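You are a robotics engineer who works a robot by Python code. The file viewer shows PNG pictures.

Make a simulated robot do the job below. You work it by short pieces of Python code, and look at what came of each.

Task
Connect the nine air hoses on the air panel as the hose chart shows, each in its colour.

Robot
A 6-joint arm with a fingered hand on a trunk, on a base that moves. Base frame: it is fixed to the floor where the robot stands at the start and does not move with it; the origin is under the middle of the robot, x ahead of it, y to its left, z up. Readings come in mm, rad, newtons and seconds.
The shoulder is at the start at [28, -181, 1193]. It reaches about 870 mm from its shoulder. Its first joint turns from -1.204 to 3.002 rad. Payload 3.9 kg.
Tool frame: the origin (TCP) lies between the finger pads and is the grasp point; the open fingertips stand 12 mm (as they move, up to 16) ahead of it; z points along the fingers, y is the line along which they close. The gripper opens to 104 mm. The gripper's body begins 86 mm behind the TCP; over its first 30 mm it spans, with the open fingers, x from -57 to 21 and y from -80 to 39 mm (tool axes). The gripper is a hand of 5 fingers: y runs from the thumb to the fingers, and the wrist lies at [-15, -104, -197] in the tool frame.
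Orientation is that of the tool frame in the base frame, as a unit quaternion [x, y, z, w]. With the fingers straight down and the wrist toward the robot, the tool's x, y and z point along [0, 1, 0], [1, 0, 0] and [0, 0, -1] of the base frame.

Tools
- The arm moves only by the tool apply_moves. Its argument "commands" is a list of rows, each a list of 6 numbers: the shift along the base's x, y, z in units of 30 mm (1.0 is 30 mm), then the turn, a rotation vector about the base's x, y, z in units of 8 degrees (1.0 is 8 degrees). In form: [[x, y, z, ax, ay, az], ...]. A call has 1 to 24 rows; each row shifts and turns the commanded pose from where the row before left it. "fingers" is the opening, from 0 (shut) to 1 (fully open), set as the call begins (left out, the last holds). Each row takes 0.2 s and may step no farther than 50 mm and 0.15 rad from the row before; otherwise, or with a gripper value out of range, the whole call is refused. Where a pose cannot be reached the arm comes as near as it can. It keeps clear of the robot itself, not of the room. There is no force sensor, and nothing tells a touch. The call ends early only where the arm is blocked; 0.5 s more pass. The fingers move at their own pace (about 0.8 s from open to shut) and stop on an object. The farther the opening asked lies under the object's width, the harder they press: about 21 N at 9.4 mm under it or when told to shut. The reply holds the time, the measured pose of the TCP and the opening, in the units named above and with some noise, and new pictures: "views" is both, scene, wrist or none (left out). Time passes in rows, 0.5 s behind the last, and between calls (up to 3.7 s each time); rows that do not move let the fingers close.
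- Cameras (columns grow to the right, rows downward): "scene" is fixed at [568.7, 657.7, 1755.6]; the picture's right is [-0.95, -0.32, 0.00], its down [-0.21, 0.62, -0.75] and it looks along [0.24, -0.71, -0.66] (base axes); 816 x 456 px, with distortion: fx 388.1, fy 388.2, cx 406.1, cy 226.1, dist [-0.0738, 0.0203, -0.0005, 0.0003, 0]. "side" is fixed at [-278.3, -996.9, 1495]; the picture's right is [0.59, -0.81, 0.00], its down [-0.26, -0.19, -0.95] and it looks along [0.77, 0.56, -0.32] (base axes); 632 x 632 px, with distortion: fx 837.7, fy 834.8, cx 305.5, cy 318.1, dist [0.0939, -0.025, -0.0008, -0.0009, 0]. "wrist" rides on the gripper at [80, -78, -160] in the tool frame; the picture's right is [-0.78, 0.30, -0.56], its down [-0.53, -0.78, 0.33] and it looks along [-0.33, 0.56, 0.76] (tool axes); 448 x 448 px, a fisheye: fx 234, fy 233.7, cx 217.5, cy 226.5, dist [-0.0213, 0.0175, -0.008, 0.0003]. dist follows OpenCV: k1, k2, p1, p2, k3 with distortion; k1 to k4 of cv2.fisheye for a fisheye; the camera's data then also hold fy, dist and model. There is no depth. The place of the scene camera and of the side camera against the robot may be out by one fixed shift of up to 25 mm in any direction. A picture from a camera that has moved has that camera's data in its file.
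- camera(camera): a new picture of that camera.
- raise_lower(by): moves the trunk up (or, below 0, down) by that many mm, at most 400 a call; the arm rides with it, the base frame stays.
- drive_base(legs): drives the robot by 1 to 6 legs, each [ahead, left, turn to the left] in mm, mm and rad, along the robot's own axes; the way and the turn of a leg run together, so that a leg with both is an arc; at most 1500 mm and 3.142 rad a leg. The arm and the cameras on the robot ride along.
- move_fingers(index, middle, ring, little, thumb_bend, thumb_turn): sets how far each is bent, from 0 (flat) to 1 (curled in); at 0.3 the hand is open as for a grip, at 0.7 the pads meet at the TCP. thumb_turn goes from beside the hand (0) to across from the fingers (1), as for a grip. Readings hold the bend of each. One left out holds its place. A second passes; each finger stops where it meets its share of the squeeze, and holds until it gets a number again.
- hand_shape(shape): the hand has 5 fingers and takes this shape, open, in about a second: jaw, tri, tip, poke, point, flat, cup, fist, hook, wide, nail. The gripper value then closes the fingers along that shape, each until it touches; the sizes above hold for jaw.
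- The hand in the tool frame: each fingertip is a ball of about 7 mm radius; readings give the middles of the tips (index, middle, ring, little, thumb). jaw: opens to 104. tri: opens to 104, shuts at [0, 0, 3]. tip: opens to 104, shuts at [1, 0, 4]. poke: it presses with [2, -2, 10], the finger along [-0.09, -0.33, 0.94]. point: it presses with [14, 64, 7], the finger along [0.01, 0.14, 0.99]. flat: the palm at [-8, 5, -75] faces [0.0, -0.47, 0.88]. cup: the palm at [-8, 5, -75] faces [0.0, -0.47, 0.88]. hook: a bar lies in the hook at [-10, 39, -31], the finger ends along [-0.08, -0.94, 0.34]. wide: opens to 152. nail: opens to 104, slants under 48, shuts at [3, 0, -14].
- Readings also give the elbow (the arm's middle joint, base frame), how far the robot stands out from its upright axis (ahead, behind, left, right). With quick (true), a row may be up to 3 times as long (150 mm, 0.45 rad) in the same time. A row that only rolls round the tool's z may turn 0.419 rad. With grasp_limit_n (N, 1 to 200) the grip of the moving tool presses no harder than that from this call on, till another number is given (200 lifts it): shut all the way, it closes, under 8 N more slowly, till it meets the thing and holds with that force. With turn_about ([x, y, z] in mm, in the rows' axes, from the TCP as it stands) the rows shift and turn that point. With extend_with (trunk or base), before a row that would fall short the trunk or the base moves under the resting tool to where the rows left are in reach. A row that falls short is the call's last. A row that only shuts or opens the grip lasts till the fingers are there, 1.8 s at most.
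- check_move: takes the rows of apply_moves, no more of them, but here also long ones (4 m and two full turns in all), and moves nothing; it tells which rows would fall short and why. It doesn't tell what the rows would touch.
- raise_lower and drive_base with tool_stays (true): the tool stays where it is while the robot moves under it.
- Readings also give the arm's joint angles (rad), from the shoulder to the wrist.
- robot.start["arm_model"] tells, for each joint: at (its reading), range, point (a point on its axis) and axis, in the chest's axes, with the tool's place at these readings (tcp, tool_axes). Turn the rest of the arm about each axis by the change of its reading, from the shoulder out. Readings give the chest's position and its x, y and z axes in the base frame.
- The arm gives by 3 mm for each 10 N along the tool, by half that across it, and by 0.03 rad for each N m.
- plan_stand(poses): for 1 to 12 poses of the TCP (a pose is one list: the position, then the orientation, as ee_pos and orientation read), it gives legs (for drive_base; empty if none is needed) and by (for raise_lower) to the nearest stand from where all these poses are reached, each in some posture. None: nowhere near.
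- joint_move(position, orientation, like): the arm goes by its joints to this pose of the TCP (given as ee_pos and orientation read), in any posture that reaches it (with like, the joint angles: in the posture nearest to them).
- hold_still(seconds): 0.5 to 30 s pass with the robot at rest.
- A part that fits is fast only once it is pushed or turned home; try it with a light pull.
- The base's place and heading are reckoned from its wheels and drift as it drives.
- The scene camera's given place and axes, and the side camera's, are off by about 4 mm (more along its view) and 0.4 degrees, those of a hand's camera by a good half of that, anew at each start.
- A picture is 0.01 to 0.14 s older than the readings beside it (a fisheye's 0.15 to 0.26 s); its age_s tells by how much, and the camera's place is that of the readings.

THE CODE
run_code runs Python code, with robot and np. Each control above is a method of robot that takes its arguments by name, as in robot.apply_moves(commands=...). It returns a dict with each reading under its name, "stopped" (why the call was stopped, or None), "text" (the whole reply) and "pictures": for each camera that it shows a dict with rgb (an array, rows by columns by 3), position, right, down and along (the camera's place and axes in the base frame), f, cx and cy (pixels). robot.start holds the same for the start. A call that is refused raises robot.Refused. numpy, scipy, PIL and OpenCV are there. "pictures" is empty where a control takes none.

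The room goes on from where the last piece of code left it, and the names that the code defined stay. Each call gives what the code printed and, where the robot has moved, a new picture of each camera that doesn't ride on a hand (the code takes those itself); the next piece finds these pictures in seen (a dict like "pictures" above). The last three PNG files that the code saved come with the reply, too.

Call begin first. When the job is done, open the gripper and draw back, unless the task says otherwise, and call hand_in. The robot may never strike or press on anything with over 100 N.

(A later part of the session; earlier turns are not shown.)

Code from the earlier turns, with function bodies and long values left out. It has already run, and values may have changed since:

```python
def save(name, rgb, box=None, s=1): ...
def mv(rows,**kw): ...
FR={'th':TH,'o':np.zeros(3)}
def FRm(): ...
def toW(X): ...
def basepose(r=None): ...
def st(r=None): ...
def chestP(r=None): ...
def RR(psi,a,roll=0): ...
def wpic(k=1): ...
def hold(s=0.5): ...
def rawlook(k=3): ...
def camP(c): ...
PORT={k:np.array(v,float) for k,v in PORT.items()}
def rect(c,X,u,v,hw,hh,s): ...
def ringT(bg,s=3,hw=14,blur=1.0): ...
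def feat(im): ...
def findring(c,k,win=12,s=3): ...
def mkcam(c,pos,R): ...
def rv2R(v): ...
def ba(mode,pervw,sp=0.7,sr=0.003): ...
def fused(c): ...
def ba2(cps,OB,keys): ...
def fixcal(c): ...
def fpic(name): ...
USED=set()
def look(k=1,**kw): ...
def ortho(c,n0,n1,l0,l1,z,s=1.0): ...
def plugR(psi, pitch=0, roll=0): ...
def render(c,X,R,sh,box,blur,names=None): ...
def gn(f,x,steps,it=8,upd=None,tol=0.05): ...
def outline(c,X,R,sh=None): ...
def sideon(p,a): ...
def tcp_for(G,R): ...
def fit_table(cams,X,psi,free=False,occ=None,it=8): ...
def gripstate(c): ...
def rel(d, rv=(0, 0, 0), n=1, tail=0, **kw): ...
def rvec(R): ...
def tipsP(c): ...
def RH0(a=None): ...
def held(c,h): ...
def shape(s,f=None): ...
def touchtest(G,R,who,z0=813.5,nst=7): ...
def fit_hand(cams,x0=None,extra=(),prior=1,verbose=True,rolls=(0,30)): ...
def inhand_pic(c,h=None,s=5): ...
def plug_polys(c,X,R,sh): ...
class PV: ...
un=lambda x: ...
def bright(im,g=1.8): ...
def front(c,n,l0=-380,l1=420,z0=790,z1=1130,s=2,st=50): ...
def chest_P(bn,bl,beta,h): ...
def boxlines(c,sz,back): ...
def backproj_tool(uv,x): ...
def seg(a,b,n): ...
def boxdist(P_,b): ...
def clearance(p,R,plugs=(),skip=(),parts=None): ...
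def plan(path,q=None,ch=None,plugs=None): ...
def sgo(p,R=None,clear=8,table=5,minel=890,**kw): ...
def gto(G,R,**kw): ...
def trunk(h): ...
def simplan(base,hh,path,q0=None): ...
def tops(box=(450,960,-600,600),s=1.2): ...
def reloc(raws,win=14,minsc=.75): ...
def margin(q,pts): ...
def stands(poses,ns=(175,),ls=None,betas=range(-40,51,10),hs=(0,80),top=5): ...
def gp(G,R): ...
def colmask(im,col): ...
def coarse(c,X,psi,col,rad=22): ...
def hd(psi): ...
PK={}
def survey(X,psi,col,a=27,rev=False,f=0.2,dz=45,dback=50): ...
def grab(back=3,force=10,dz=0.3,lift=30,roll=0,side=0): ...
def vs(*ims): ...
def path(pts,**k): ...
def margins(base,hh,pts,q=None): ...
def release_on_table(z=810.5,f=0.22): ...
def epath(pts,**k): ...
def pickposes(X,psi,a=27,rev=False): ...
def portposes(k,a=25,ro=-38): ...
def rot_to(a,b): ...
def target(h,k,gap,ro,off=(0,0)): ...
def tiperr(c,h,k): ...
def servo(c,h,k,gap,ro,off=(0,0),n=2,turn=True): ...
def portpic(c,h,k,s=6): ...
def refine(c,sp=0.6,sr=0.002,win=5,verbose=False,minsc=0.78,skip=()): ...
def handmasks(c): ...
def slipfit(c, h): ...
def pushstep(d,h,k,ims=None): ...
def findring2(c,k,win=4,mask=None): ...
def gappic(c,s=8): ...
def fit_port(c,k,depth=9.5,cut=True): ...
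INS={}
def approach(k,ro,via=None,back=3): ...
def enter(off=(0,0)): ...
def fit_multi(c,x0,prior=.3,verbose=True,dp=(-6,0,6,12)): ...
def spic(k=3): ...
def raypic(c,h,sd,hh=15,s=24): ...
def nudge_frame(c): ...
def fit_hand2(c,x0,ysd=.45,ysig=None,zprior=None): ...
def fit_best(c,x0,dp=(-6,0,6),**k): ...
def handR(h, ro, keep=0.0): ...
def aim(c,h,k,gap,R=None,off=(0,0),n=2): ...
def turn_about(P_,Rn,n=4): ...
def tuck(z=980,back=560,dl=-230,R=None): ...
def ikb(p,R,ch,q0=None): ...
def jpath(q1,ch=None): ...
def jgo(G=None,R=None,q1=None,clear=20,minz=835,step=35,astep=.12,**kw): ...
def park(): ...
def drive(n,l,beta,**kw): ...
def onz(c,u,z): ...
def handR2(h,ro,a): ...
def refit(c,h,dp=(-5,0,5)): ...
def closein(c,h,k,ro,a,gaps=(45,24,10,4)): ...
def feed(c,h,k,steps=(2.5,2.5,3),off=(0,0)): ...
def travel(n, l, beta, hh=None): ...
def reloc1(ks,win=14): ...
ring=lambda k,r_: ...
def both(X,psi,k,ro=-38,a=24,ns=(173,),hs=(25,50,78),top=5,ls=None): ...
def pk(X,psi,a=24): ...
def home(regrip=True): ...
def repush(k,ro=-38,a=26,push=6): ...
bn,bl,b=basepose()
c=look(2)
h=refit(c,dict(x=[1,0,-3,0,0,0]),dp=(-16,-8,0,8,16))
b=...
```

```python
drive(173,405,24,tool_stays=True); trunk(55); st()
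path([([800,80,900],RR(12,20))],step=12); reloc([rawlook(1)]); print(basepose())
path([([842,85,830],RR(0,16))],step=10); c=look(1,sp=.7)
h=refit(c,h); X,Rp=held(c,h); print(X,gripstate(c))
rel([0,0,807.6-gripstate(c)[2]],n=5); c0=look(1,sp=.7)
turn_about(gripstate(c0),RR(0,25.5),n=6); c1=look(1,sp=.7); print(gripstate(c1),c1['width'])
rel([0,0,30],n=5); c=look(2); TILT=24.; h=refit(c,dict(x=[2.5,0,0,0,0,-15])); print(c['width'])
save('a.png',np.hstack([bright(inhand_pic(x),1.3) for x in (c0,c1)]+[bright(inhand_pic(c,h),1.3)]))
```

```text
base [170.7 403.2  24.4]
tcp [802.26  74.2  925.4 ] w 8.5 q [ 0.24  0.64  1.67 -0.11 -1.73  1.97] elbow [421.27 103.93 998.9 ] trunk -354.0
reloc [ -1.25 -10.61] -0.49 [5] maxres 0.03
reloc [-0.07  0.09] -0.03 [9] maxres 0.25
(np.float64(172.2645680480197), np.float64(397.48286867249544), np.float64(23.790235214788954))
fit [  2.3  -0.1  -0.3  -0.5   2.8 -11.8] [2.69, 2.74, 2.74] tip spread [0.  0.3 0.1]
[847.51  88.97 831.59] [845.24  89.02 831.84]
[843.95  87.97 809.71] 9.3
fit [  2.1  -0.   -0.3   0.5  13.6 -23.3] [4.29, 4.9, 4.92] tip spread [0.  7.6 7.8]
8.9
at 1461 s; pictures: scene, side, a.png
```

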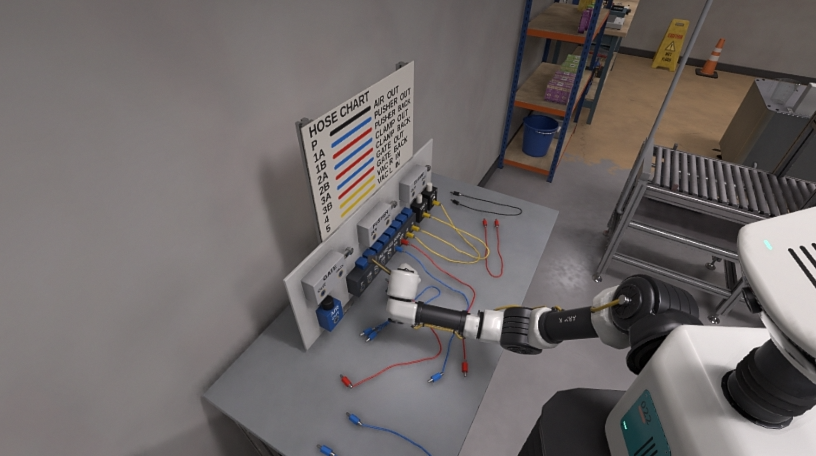

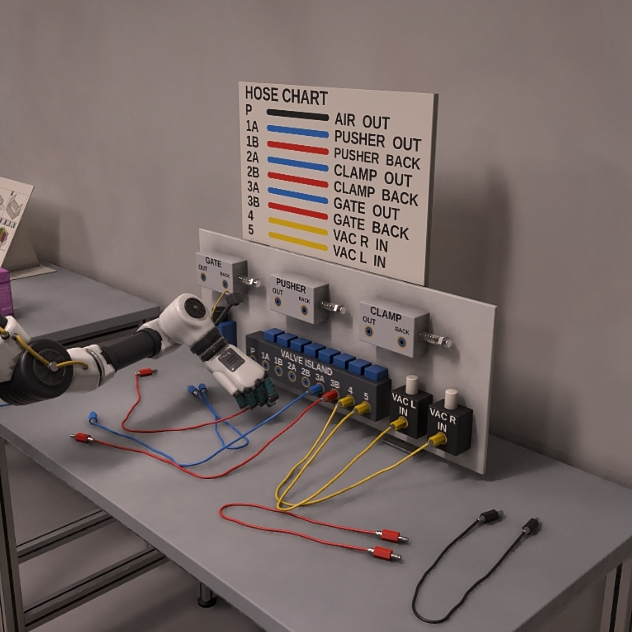

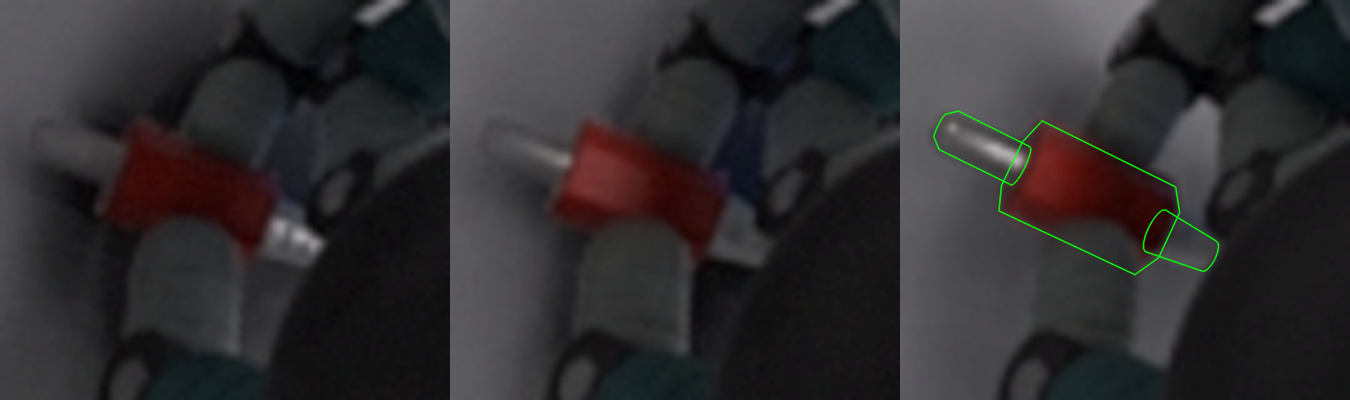

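```python
gto([845,85,825],RR(5,15),step=10,table=0)
c=look(1,sp=.7); rel([0,0,809-gripstate(c)[2]],n=4); mv([[0]*6]*3,fingers=0.2); rel([0,0,25],n=3)
im=survey([847,86],0,'red',a=24); save('a.png',im); st()
```

```text
plug [846.68  85.11 806.9 ] -5.8 score 0.97 rms [3.7] | free [846.92  84.76 806.12] -5.3 [ 1.56 -4.46] rings 5
tcp [800.07  87.86 836.9 ] w 21.3 q [ 0.24  0.46  1.45 -0.29 -1.55  2.03] elbow [406.52 142.64 967.9 ] trunk -354.0
at 1468 s; pictures: scene, side, a.png
```

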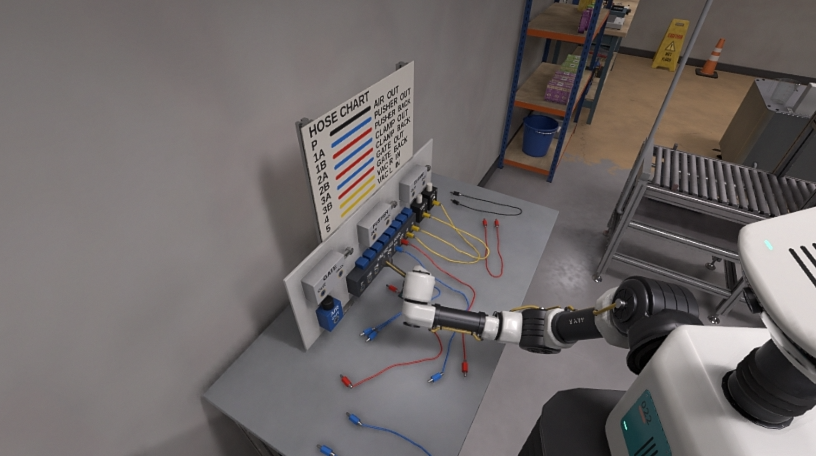

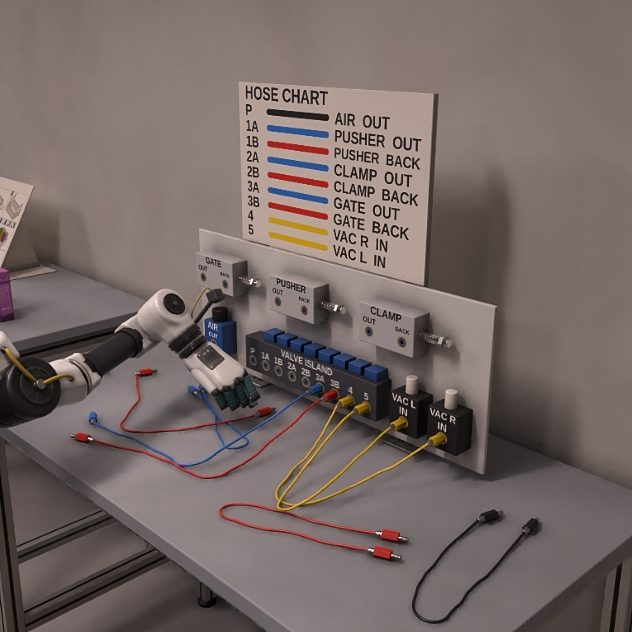

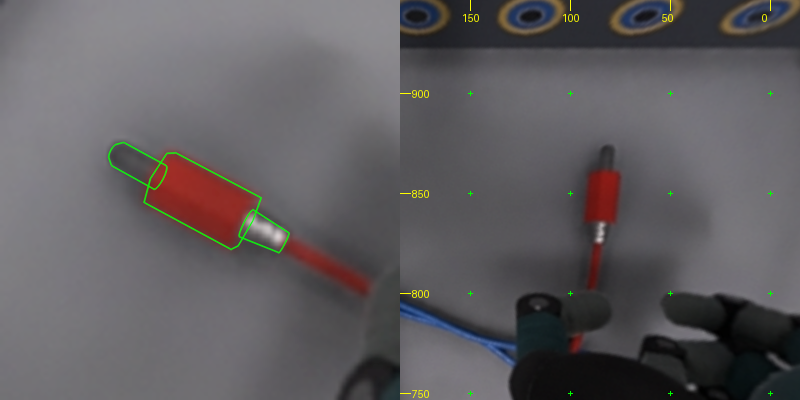

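```python
im=grab(back=3,force=10); save('a.png',im)
c=PK['c2']; h=refit(c,dict(x=[3,0,-1,0,0,0]),dp=(-5,0,6,12))
K='2B'; RO=-38
path([([820,70,870],RR(0,26,-15)),([812,22,880],RR(0,26,-38))]); reloc([rawlook(1)])
c=look(2); h=refit(c,h,dp=(-6,0,6,12)); print(tiperr(c,h,K),[o[0] for o in c['ob']],c['width'])
c,h,im=closein(c,h,K,RO,25); save('b.png',im); st(); save('c.png',raypic(c,h,spic(2),13,20))
```

```text
tips before [[ -4.48 -17.65   0.89]
 [ -3.21  17.94   1.83]] after [ -3.4  -11.7    0.78  -4.12  13.3    1.41] w 11.0
width 10.6
fit [ 3.5 -0.  -2.5  0.4  1.  -5.2] [2.23, 2.24, 2.25, 2.36] tip spread [0.  0.1 0.1 1.5]
reloc [-0.65  1.48] -0.06 [5] maxres 0.12
reloc [-0.01  0.01] -0.01 [5] maxres 0.1
fit [ 4.1 -0.  -2.7 -0.1  1.  -9.1] [7.0, 7.01, 7.04, 7.12] tip spread [0.  1.1 0.  0.2]
(array([-52.31,   1.96,   3.73]), array([1.67, 2.71])) ['PB', '1A', '1B', '2A', '2B'] 11.7
clear at home [(7.2, 'thumb', 'valve'), (8.2, 'index', 'valve')] plug axis [1.   0.02 0.03]
fit [  4.3   0.1  -3.3  -1.    1.5 -13.2] [6.6, 6.62, 6.84] tip spread [0.  0.1 1.1]
45 err [-46.06  -0.79   0.34] [0.74 2.57] rings 6 w 12.1
fit [ 4.  -0.  -2.7  0.2  1.3 -7.5] [3.39, 3.42, 3.43] tip spread [0.  0.  0.1]
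24 err [-22.5   -1.33  -0.85] [1.56 1.25] rings 6 w 11.1
fit [ 4.  -0.  -2.7  0.1  1.1 -7.6] [3.43, 3.43, 3.44] tip spread [0.  0.4 0.1]
10 err [-10.37   0.54  -0.53] [1.34 1.48] rings 5 w 11.1
fit [ 4.   0.  -2.6  0.3  1.  -7.1] [5.61] tip spread [0.]
4 err [-5.06 -1.33 -0.41] [1.43 1.25] rings 4 w 11.1
tcp [864.53  11.19 864.9 ] w 11.1 q [ 0.51  0.41  0.75 -1.07 -1.28  2.17] elbow [466.02 187.97 993.9 ] trunk -354.0
at 1490 s; pictures: scene, side, a.png, b.png, c.png
```

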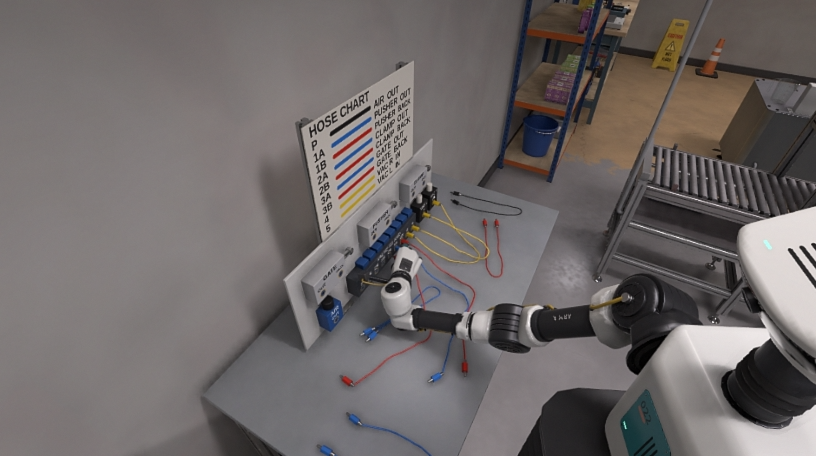

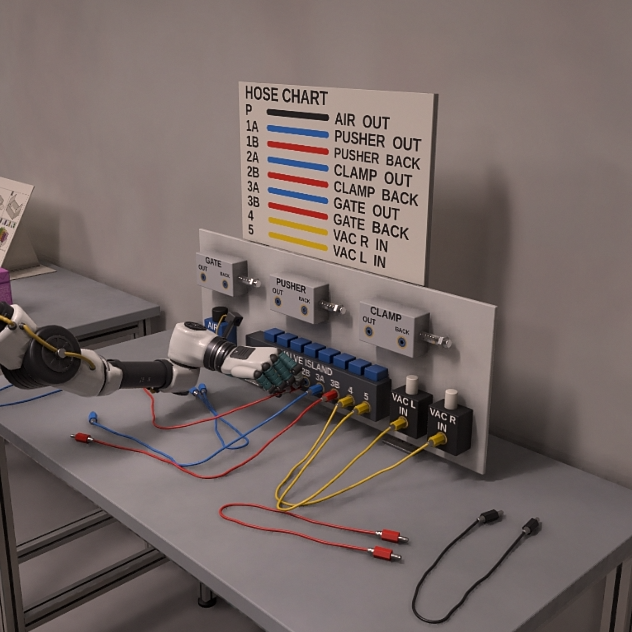

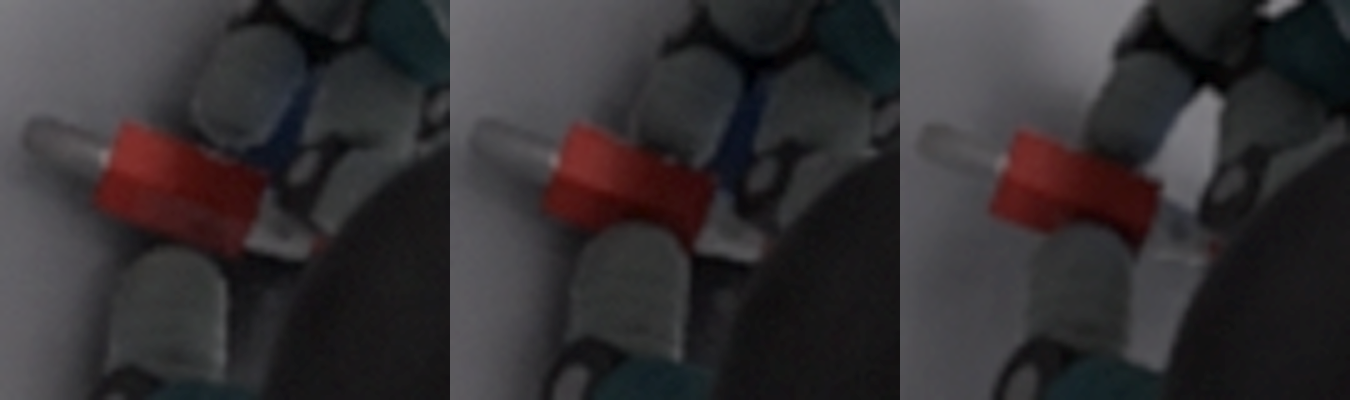

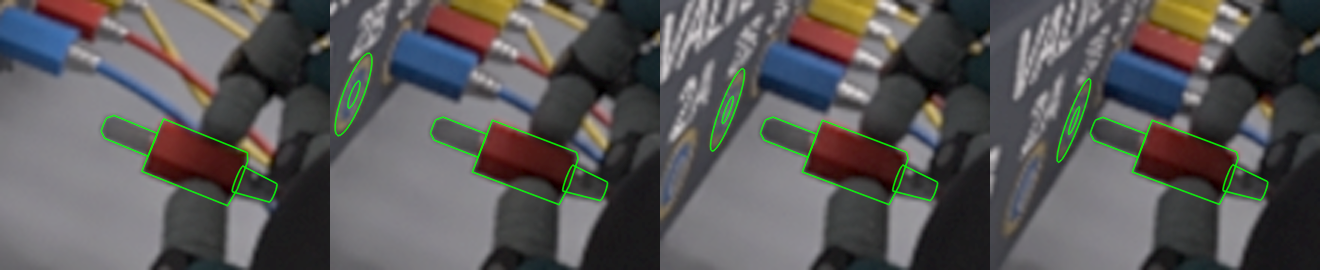

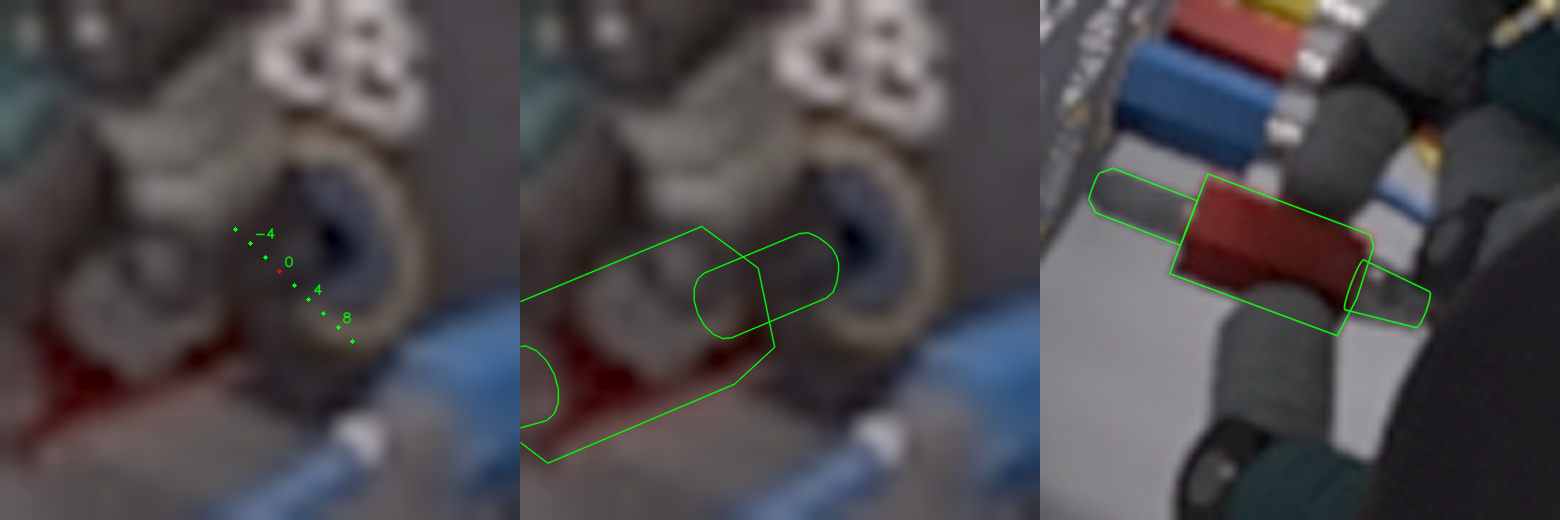

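```python
c,hs,im=feed(c,h,K,steps=(2.5,2.5,3,2),off=(0.3,0.3)); save('b.png',im)
if INS['in'] and INS['d']>5.5: save('a.png',home()); st()
save('t.png',tops((450,960,-300,600),1.1))
```

```text
cmd [4.3 1.3 0.6] rigid tip [-0.74  0.26  0.84] | seen tip [-0.75  0.11  0.72] ang [1.21 1.05] slip [-0.  -0.  -0.  -0.1 -0.3 -0. ] w 11.1 rings 3
cmd [2.5 0.  0. ] rigid tip [ 2.01 -0.15  1.26] | seen tip [ 1.67  0.36 -0.06] ang [ 1.99 -0.81] slip [-0.3  0.4 -0.2  1.7 -1.2 -3.2] w 11.1 rings 3
cmd [2.5 0.  0. ] rigid tip [ 3.5  -0.9   0.55] | seen tip [ 2.65 -0.76 -0.48] ang [ 1.42 -0.07] slip [-0.9  0.4 -0.2  0.8 -1.1 -3.9] w 11.3 rings 3
cmd [3.  0.8 0.3] rigid tip [5.37 0.15 1.2 ] | seen tip [4.23 0.71 0.09] ang [ 2.   -0.05] slip [-1.1  0.6 -0.2  1.3 -0.7 -3.1] w 10.2 rings 2
cmd [ 2.   0.1 -0.1] rigid tip [7.96 0.88 1.02] | seen tip [6.96 0.74 0.16] ang [1.31 0.84] slip [-1.   0.4 -0.5  0.2 -0.5 -1.9] w 10.1 rings 2
in True 6.961821109367975
 regrip depth 7.1 g [-3.7  1.8  2.9]
 depth 7.7 grip [-3.3  1.9  1.3] lag 1.6 w 8.6
 depth 8.7 grip [-3.5  0.8  1.1] lag 3.5 w 8.7
 depth 9.2 grip [-2.7  0.5  0.9] lag 5.0 w 8.8
 depth 14.4 grip [-3.2 -0.   0.6] lag 3.0 w 8.8
 depth 14.6 grip [-2.5  0.4 -0. ] lag 5.5 w 8.6
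 after light pull 14.4
2B FINAL [13.7  -0.2   0.13  0.28  2.36] 3.0 rings 5
tcp [824.77  29.08 920.5 ] w 22.3 q [ 0.34  0.42  1.2  -0.97 -1.47  1.93] elbow [427.51 163.97 974.1 ] trunk -354.0
at 1519 s; pictures: scene, side, a.png, t.png
```

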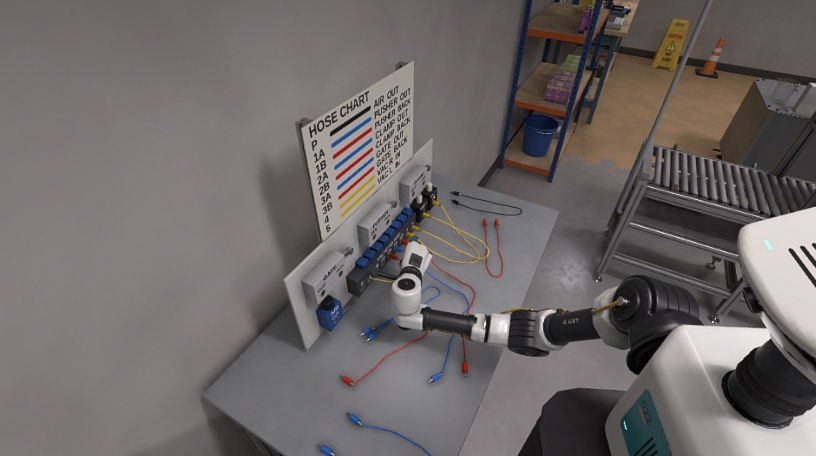

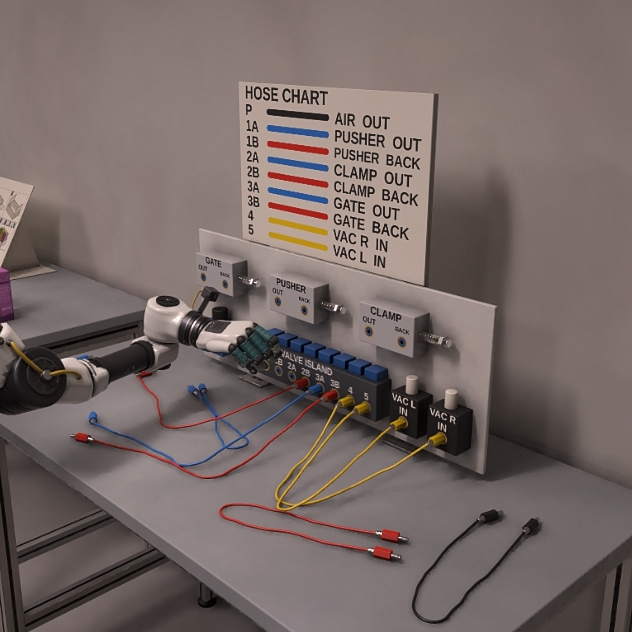

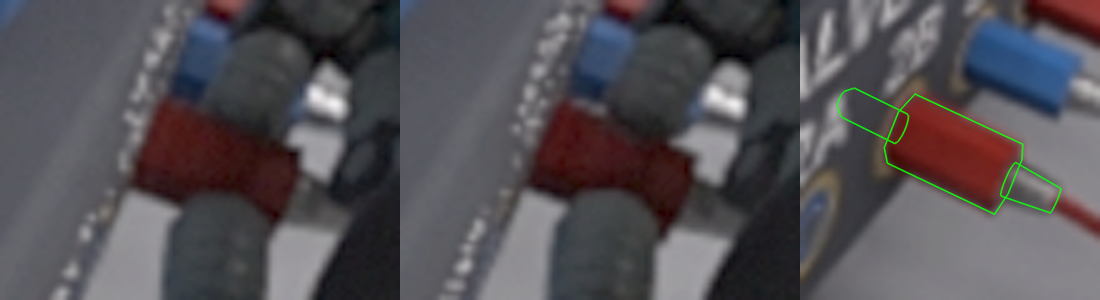

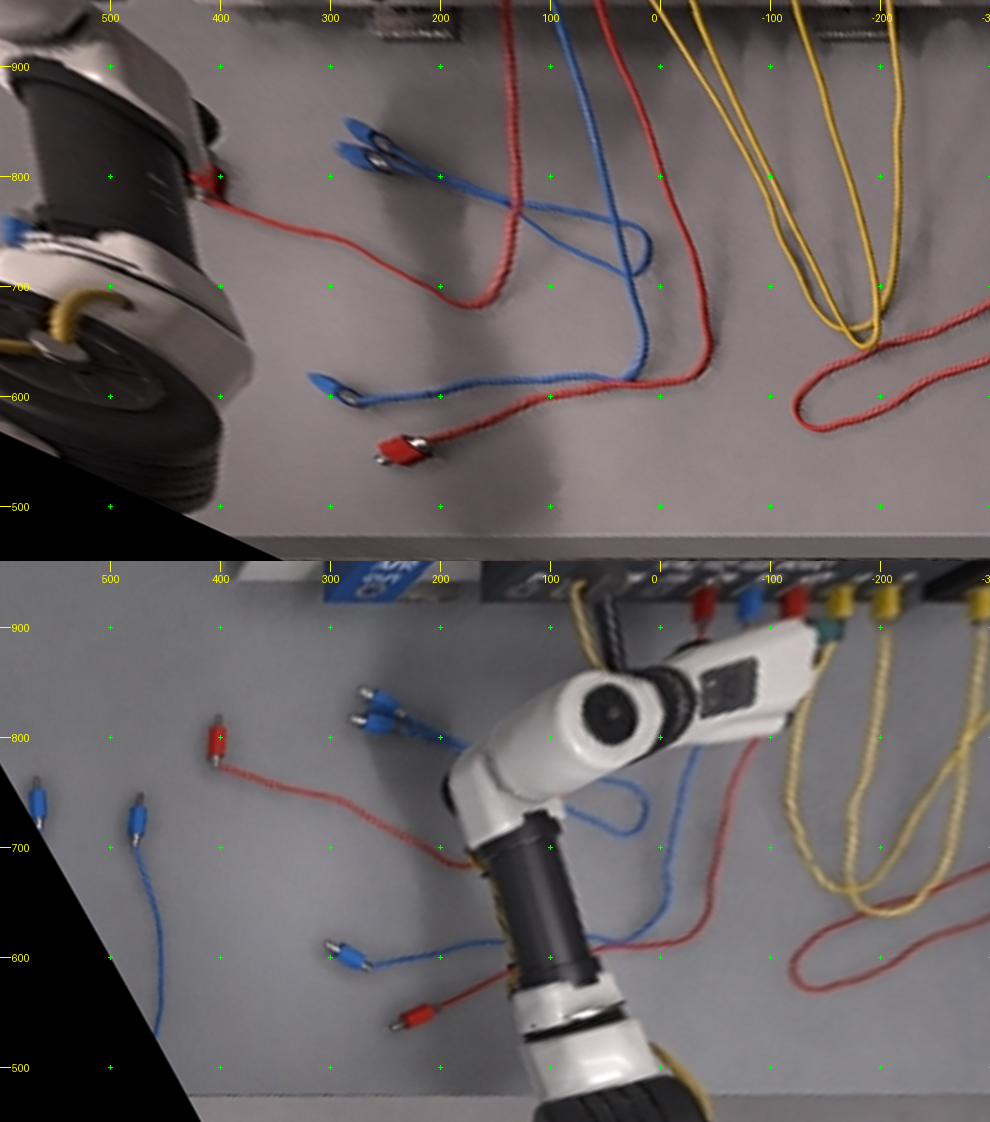

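```python
for b in [(150,690,20),(150,720,15),(170,720,15)]: print(b,margins(b,78,pk([795,403],0)+[([760,380,950],RR(0,26)),([770,350,1130],RR(0,35))]))
travel(150,715,17,78)
jgo([730,330,950],RR(50,18)); reloc([rawlook(1)]); print(basepose())
TILT=24.
im=survey([795,403],0,'red',a=24); save('a.png',im); st()
```

```text
(150, 690, 20) ['1.6[0.3, 0.3, 1.6, -0.4, -1.7, 1.9]', '1.8[0.2, 0.3, 1.5, -0.5, -1.5, 2.0]', '1.6[0.4, 0.3, 1.1, -0.5, -1.3, 2.1]', '1.3[0.3, 0.4, 1.6, -0.3, -1.7, 1.9]', '0.1[0.5, 0.6, 1.9, -0.2, -2.0, 1.8]']
(150, 720, 15) ['1.7[0.3, 0.3, 1.5, -0.4, -1.6, 1.9]', '1.6[0.3, 0.3, 1.4, -0.5, -1.4, 1.9]', '1.5[0.5, 0.2, 1.0, -0.5, -1.2, 2.0]', '1.7[0.4, 0.4, 1.6, -0.4, -1.6, 1.8]', '0.6[0.6, 0.5, 1.8, -0.2, -1.9, 1.7]']
(170, 720, 15) ['1.7[0.3, 0.3, 1.6, -0.4, -1.6, 1.9]', '1.6[0.2, 0.3, 1.5, -0.5, -1.5, 1.9]', '1.5[0.4, 0.2, 1.1, -0.5, -1.3, 2.0]', '1.5[0.3, 0.4, 1.6, -0.4, -1.7, 1.8]', '0.3[0.5, 0.6, 1.9, -0.2, -1.9, 1.7]']
base [148.6 398.7  16.9]
base [145.3 723.2  17.5]
tcp [694.89 552.25 964.9 ] w 22.3 q [ 0.21  0.21  2.08 -0.17 -1.66  1.03] elbow [323.65 519.9  959.9 ] trunk -374.0
Traceback (most recent call last):
  File "code179", line 3, in <module>
    jgo([730,330,950],RR(50,18)); reloc([rawlook(1)]); print(basepose())
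    ~~~^^^^^^^^^^^^^^^^^^^^^^^^^
  File "code92", line 16, in jgo
    if q1 is None: raise Exception('no posture for %s'%np.round(G))
                   ^^^^^^^^^^^^^^^^^^^^^^^^^^^^^^^^^^^^^^^^^^^^^^^^
Exception: no posture for [730 330 950]
at 1529 s; pictures: scene, side
```

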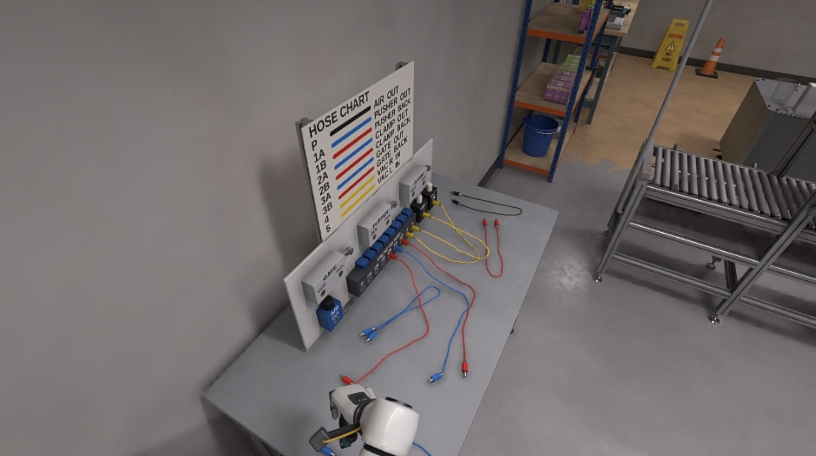

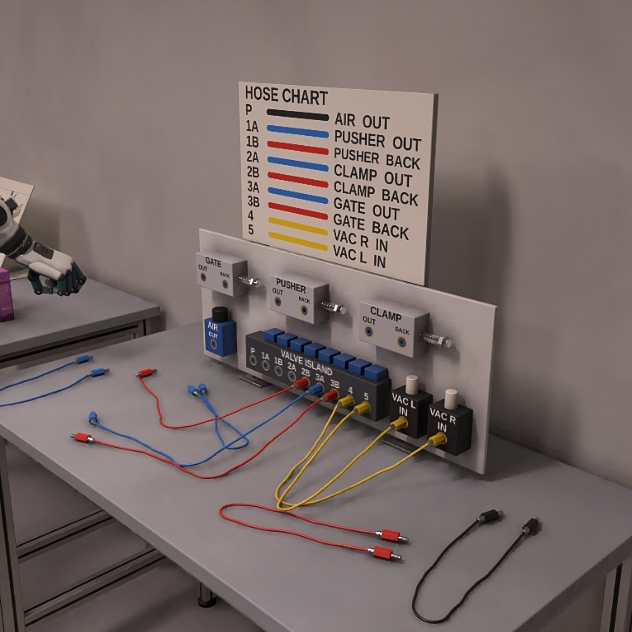

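```python
jgo([740,410,940],RR(25,20)); reloc([rawlook(1)]); print(basepose())
TILT=24.
im=survey([795,403],0,'red',a=24); save('a.png',im); st()
if np.linalg.norm(PK['X'][:2]-[795,403])<12 and abs(PK['psi'])<15:
    save('b.png',grab(back=3,force=10)); c=PK['c2']; h=refit(c,dict(x=[3,0,-1,0,0,0]))
```

```text
reloc [-0.99 -0.97] -0.14 [5] maxres 0.04
reloc [-0.01 -0.01] -0.0 [5] maxres 0.03
(np.float64(145.05251866450854), np.float64(723.4675383235555), np.float64(17.341213200953014))
plug [793.36 404.47 806.9 ] -4.7 score 0.98 rms [5.0] | free [793.51 404.22 806.28] -4.3 [ 0.61 -3.62] rings 1
tcp [747.88 401.29 836.  ] w 21.7 q [ 0.27  0.32  1.4  -0.43 -1.47  1.97] elbow [350.36 489.91 977.1 ] trunk -374.0
tips before [[ -2.96 -18.27   1.26]
 [ -2.85  18.63   2.14]] after [ -2.67 -11.38   2.03  -2.98  14.82   2.01] w 10.1
width 9.8
fit [ 3.  -0.  -2.3  3.3  4.2 -9.3] [3.27, 3.27, 3.35] tip spread [0.  0.2 2.1]
at 1544 s; pictures: scene, side, a.png, b.png
```

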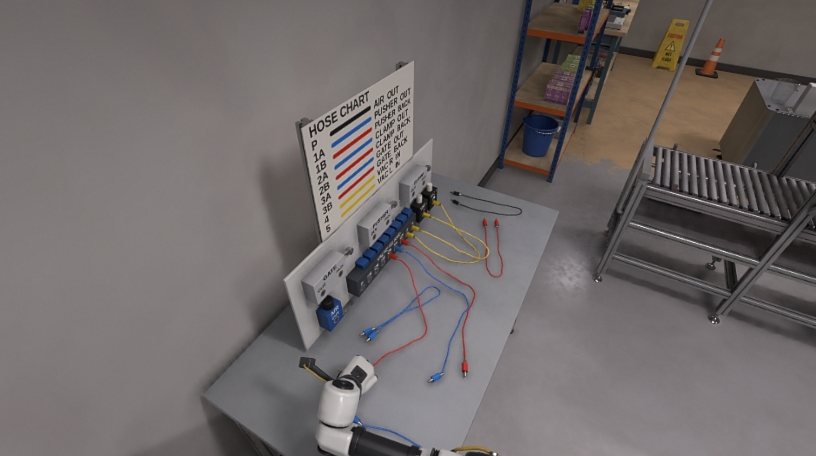

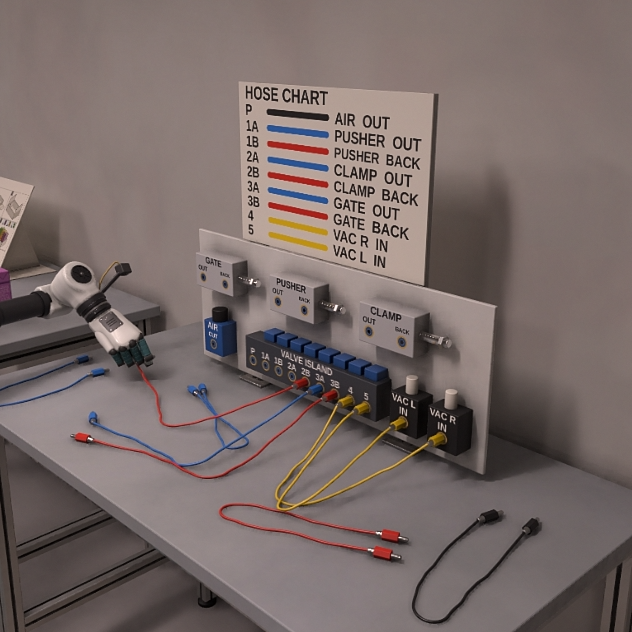

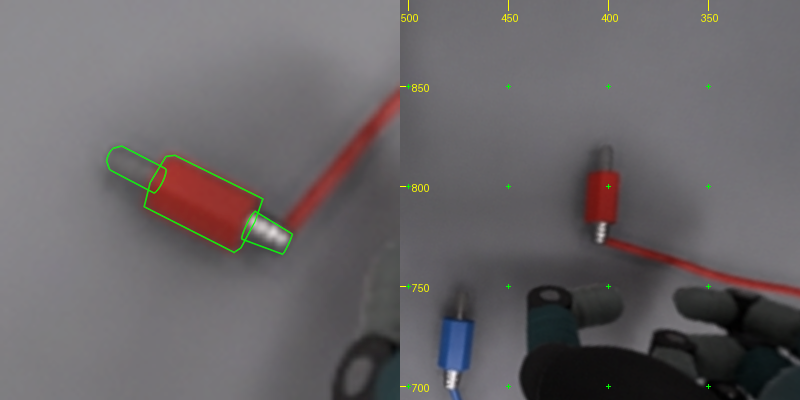

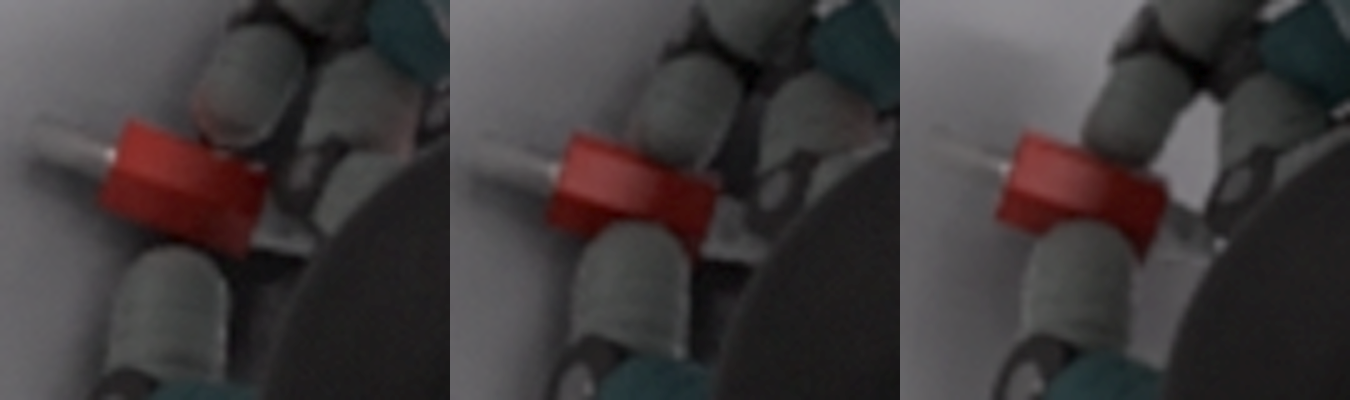

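```python
K='CB'; RO=-32
pts=[([775,360,930],RR(0,28)),([775,330,1080],RR(0,40,-15))]
print(margins(basepose(),78,pts)); path(pts,step=12)
drive(150,470,17); path([([775,80,1150],RR(0,45,-20))],step=12)
drive(165,190,17); st()
pts=[([795,-205,1030],RR(0,26,RO))]
print(margins(basepose(),78,pts+[(PORT[K]-[12,0,0],RR(0,24,RO))])); path(pts,step=12)
reloc([rawlook(1)]); c=look(2); h=refit(c,h,dp=(-6,0,6,12)); print(tiperr(c,h,K),[o[0] for o in c['ob']],c['width'])
save('w.png',bright(c['rgb'],1.3),s=2); save('b.png',bright(inhand_pic(c,h),1.3))
```

```text
['2.3[0.3, 0.5, 1.5, -0.3, -1.5, 1.9]', '2.0[0.3, 0.6, 1.7, -0.4, -1.6, 1.9]']
base [153.4 475.6  17.4]
base [160.5 193.   17.6]
tcp [ 797.3  -200.51 1140.1 ] w 9.4 q [ 0.4   0.64  1.81 -0.49 -1.61  1.76] elbow [ 409.9  -125.52 1038.6 ] trunk -374.0
['2.4[0.4, 0.4, 1.4, -0.8, -1.5, 1.7]', '1.6[0.8, 0.4, 0.8, -1.0, -1.3, 1.8]']
too few rings [[('CO', array([ 44.5 , 283.99])), ('CB', array([100.88, 237.88]))]]
fit [  2.8  -0.   -3.    3.    5.1 -10.8] [3.57, 3.58, 3.58, 3.69] tip spread [0.  0.1 0.2 2.7]
(array([-74.16,   4.41,  16.77]), array([6.35, 4.6 ])) [] 9.5
at 1561 s; pictures: scene, side, w.png, b.png
```

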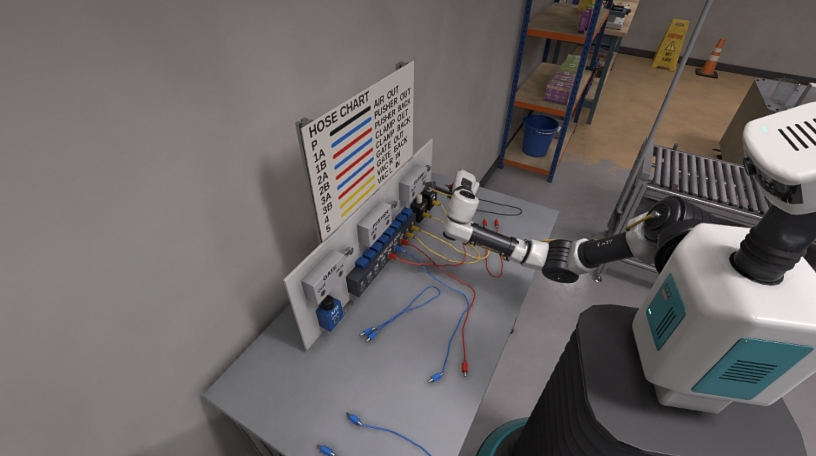

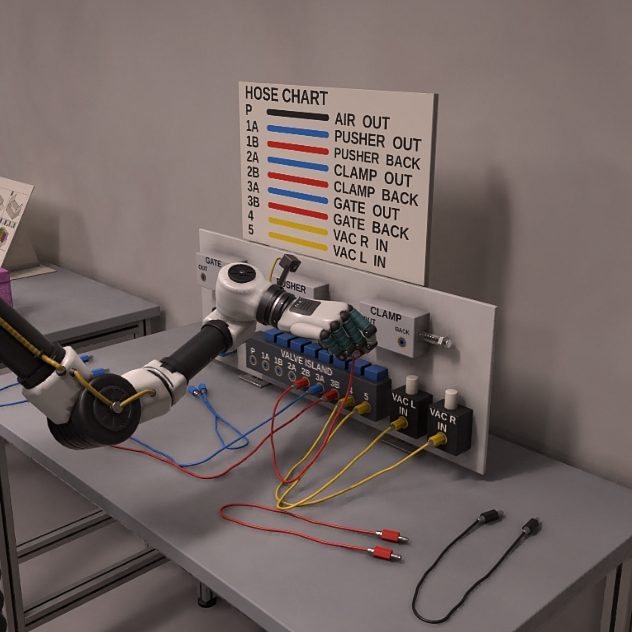

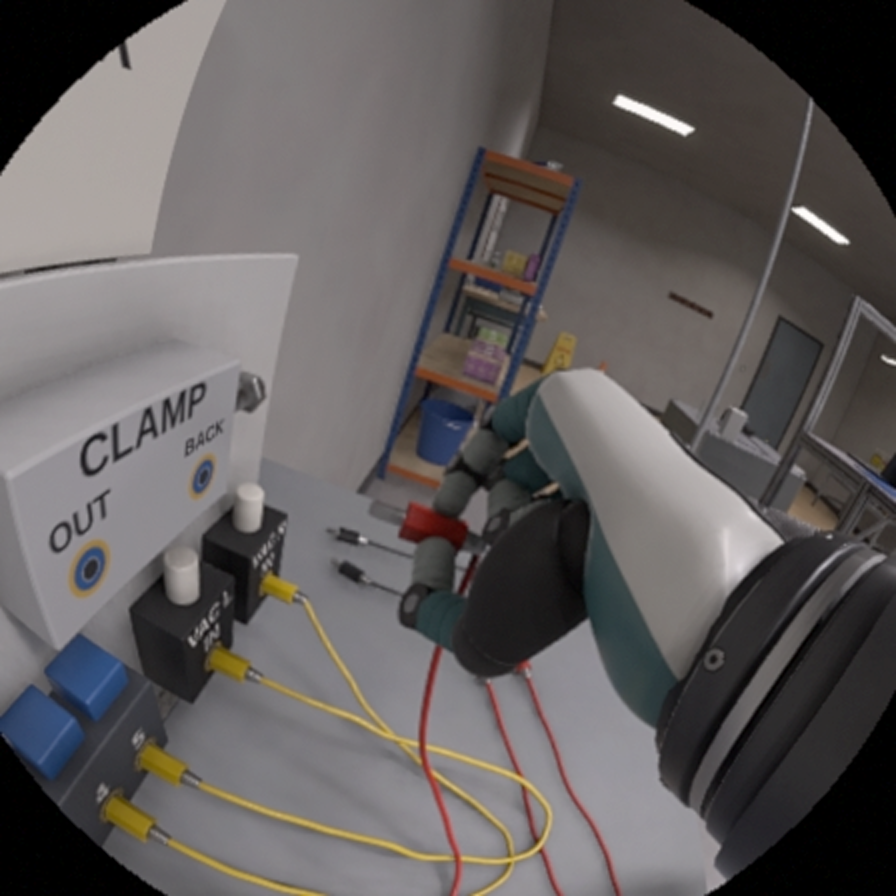

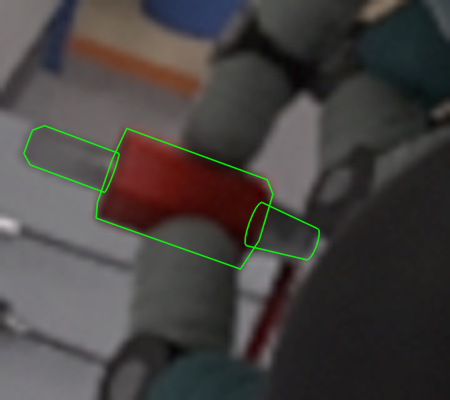

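```python
def nudge_frame(c):
    if len(c['ob'])>=1:
        d=c['tp']-c['rp']; d[2]=0; FR['o']=FR['o']-FRm()@d*(.7 if len(c['ob'])>=2 else .5)
reloc1(['CO','CB']); c=look(2); h=refit(c,h); print(tiperr(c,h,K),[o[0] for o in c['ob']],c['tp']-c['rp'])
c,h,im=closein(c,h,K,RO,21); save('b.png',im); st(); save('c.png',raypic(c,h,spic(2),13,20))
```

```text
CO False (array([ 44.78, 284.01]), 0.8580843210220337, array([ 895.  , -125.41, 1016.57])) [ 52.55 279.79]
CB False (array([101.14, 237.84]), 0.8519420623779297, array([ 895.  , -196.74, 1016.9 ])) [106.35 235.95]
shift [-1.71 -6.41] [ 0.2  -0.24 -0.26  0.46]
fit [  2.9  -0.   -3.1   2.4   4.9 -11. ] [3.64, 3.64, 3.71] tip spread [0.  0.1 2.3]
(array([-74.91,  -3.16,  15.53]), array([5.67, 4.73])) ['CO', 'CB'] [ 0.83 -0.83 -1.22]
clear at home [(5.3, 'thumb', 'cylc'), (7.5, 'index', 'cylc')] plug axis [1.   0.02 0.03]
fit [ 3.1  0.  -2.9  2.8  5.7 -9.5] [3.65, 3.67, 3.68] tip spread [0.  0.1 0. ]
45 err [-43.27   0.42  -0.5 ] [1.87 2.2 ] rings 2 w 9.5
fit [ 3.1  0.1 -2.7  2.6  5.1 -8.4] [3.23, 3.24, 3.24] tip spread [0.  0.3 0.4]
24 err [-23.92  -0.27   0.85] [1.36 1.74] rings 2 w 9.5
fit [ 3.2  0.  -2.9  2.2  4.5 -8.5] [4.04, 4.05, 4.05] tip spread [0.  0.1 0.1]
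10 err [-10.36  -0.73   0.11] [0.71 1.42] rings 1 w 9.5
fit [ 3.3  0.2 -2.5  2.2  4.5 -7.5] [4.8] tip spread [0.]
4 err [-2.89  0.28  0.84] [0.83 1.41] rings 0 w 9.5
tcp [ 866.64 -213.33 1004.3 ] w 9.5 q [ 0.73  0.35  0.89 -0.99 -1.41  1.81] elbow [ 478.36  -22.31 1053.2 ] trunk -374.0
at 1572 s; pictures: scene, side, b.png, c.png
```

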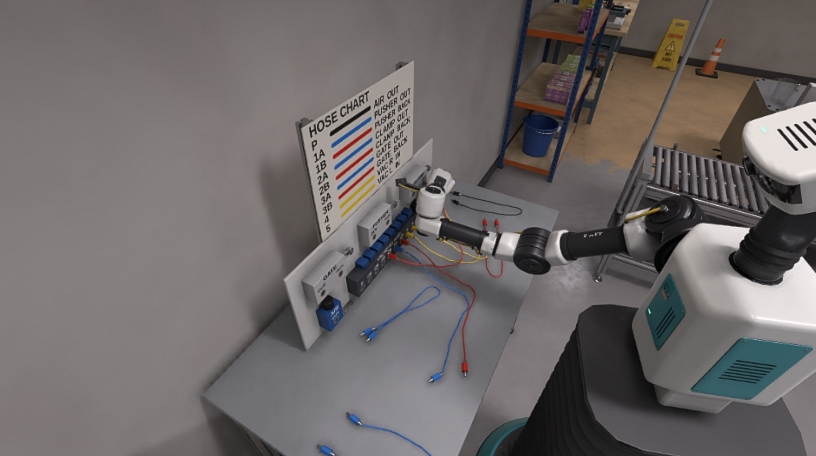

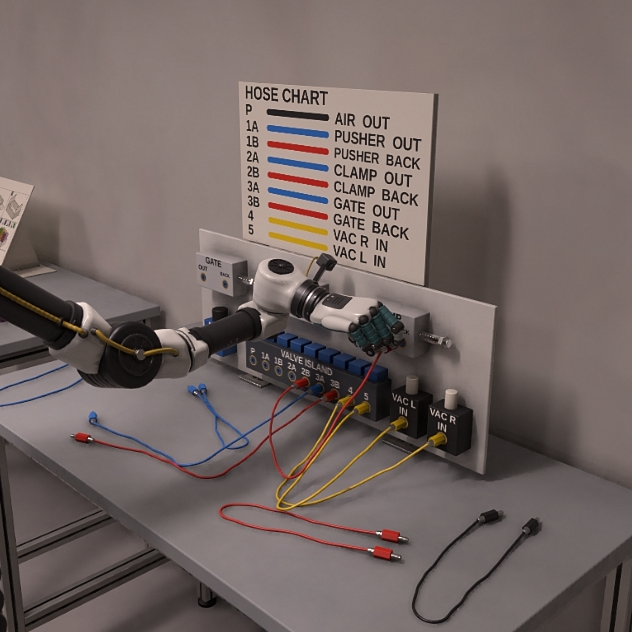

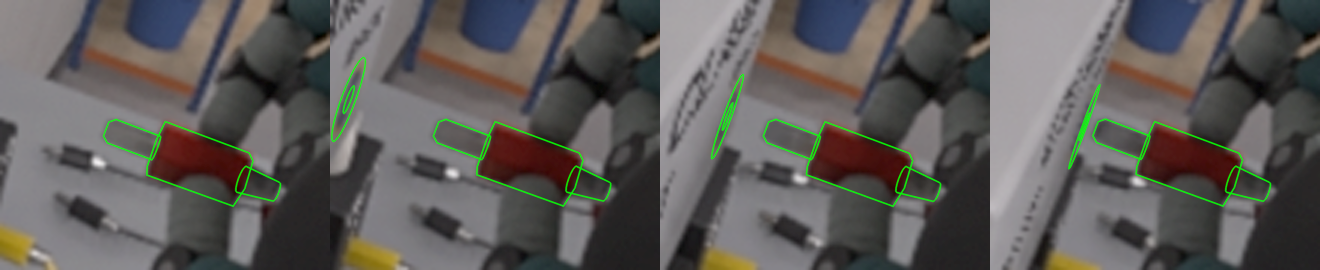

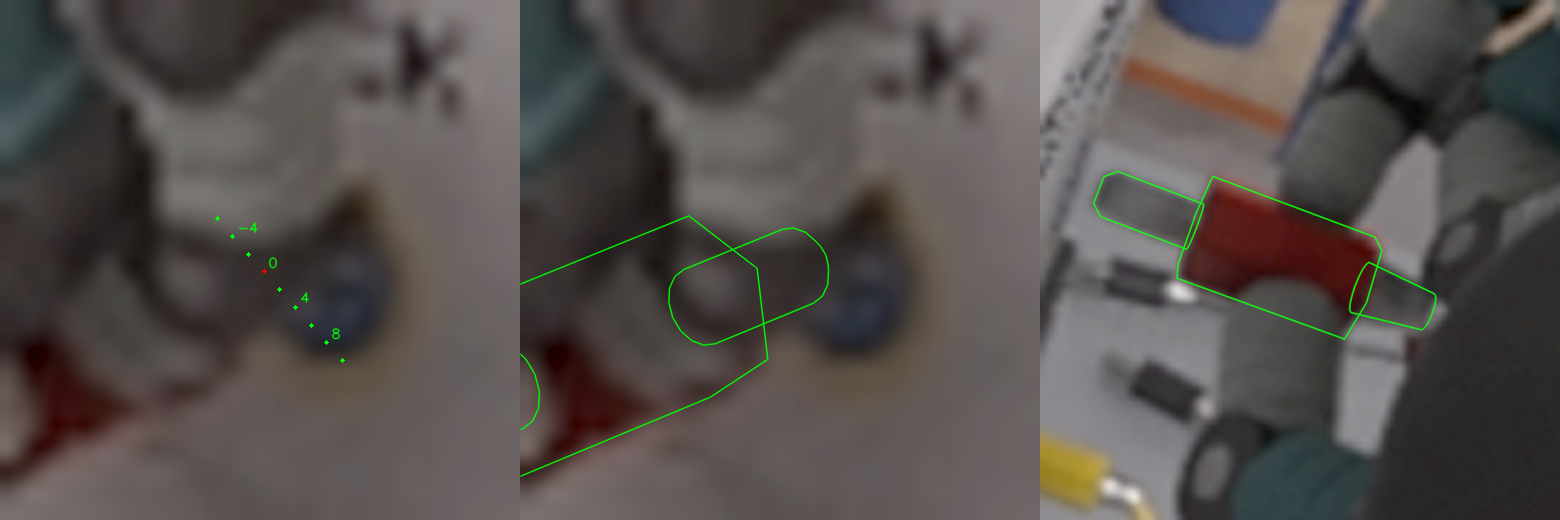

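```python
c,hs,im=feed(c,h,K,steps=(2.5,2.5,3,2),off=(0,-0.4)); save('b.png',im); save('a.png',gappic(c))
```

```text
cmd [ 2.1 -0.2 -1. ] rigid tip [-1.72  0.33  0.19] | seen tip [-1.8   0.75 -1.46] ang [ 0.16 -1.07] slip [-0.1  0.9 -0.1  0.7 -2.4 -2.6] w 9.1 rings 0
cmd [2.5 0.  0. ] rigid tip [0.01 0.39 0.1 ] | seen tip [-0.43  0.66 -1.14] ang [ 0.14 -0.67] slip [-0.5  0.6  0.   0.6 -2.1 -3.2] w 9.3 rings 0
cmd [2.5 0.  0. ] rigid tip [ 1.85 -0.21 -0.25] | seen tip [-0.    0.02 -2.57] ang [ 1.33 -3.01] slip [-1.8  0.  -0.4  3.  -3.5 -4.8] w 9.4 rings 0
NOT ENTERED
in False -0.0030567920530302217
at 1575 s; pictures: scene, side, b.png, a.png
```

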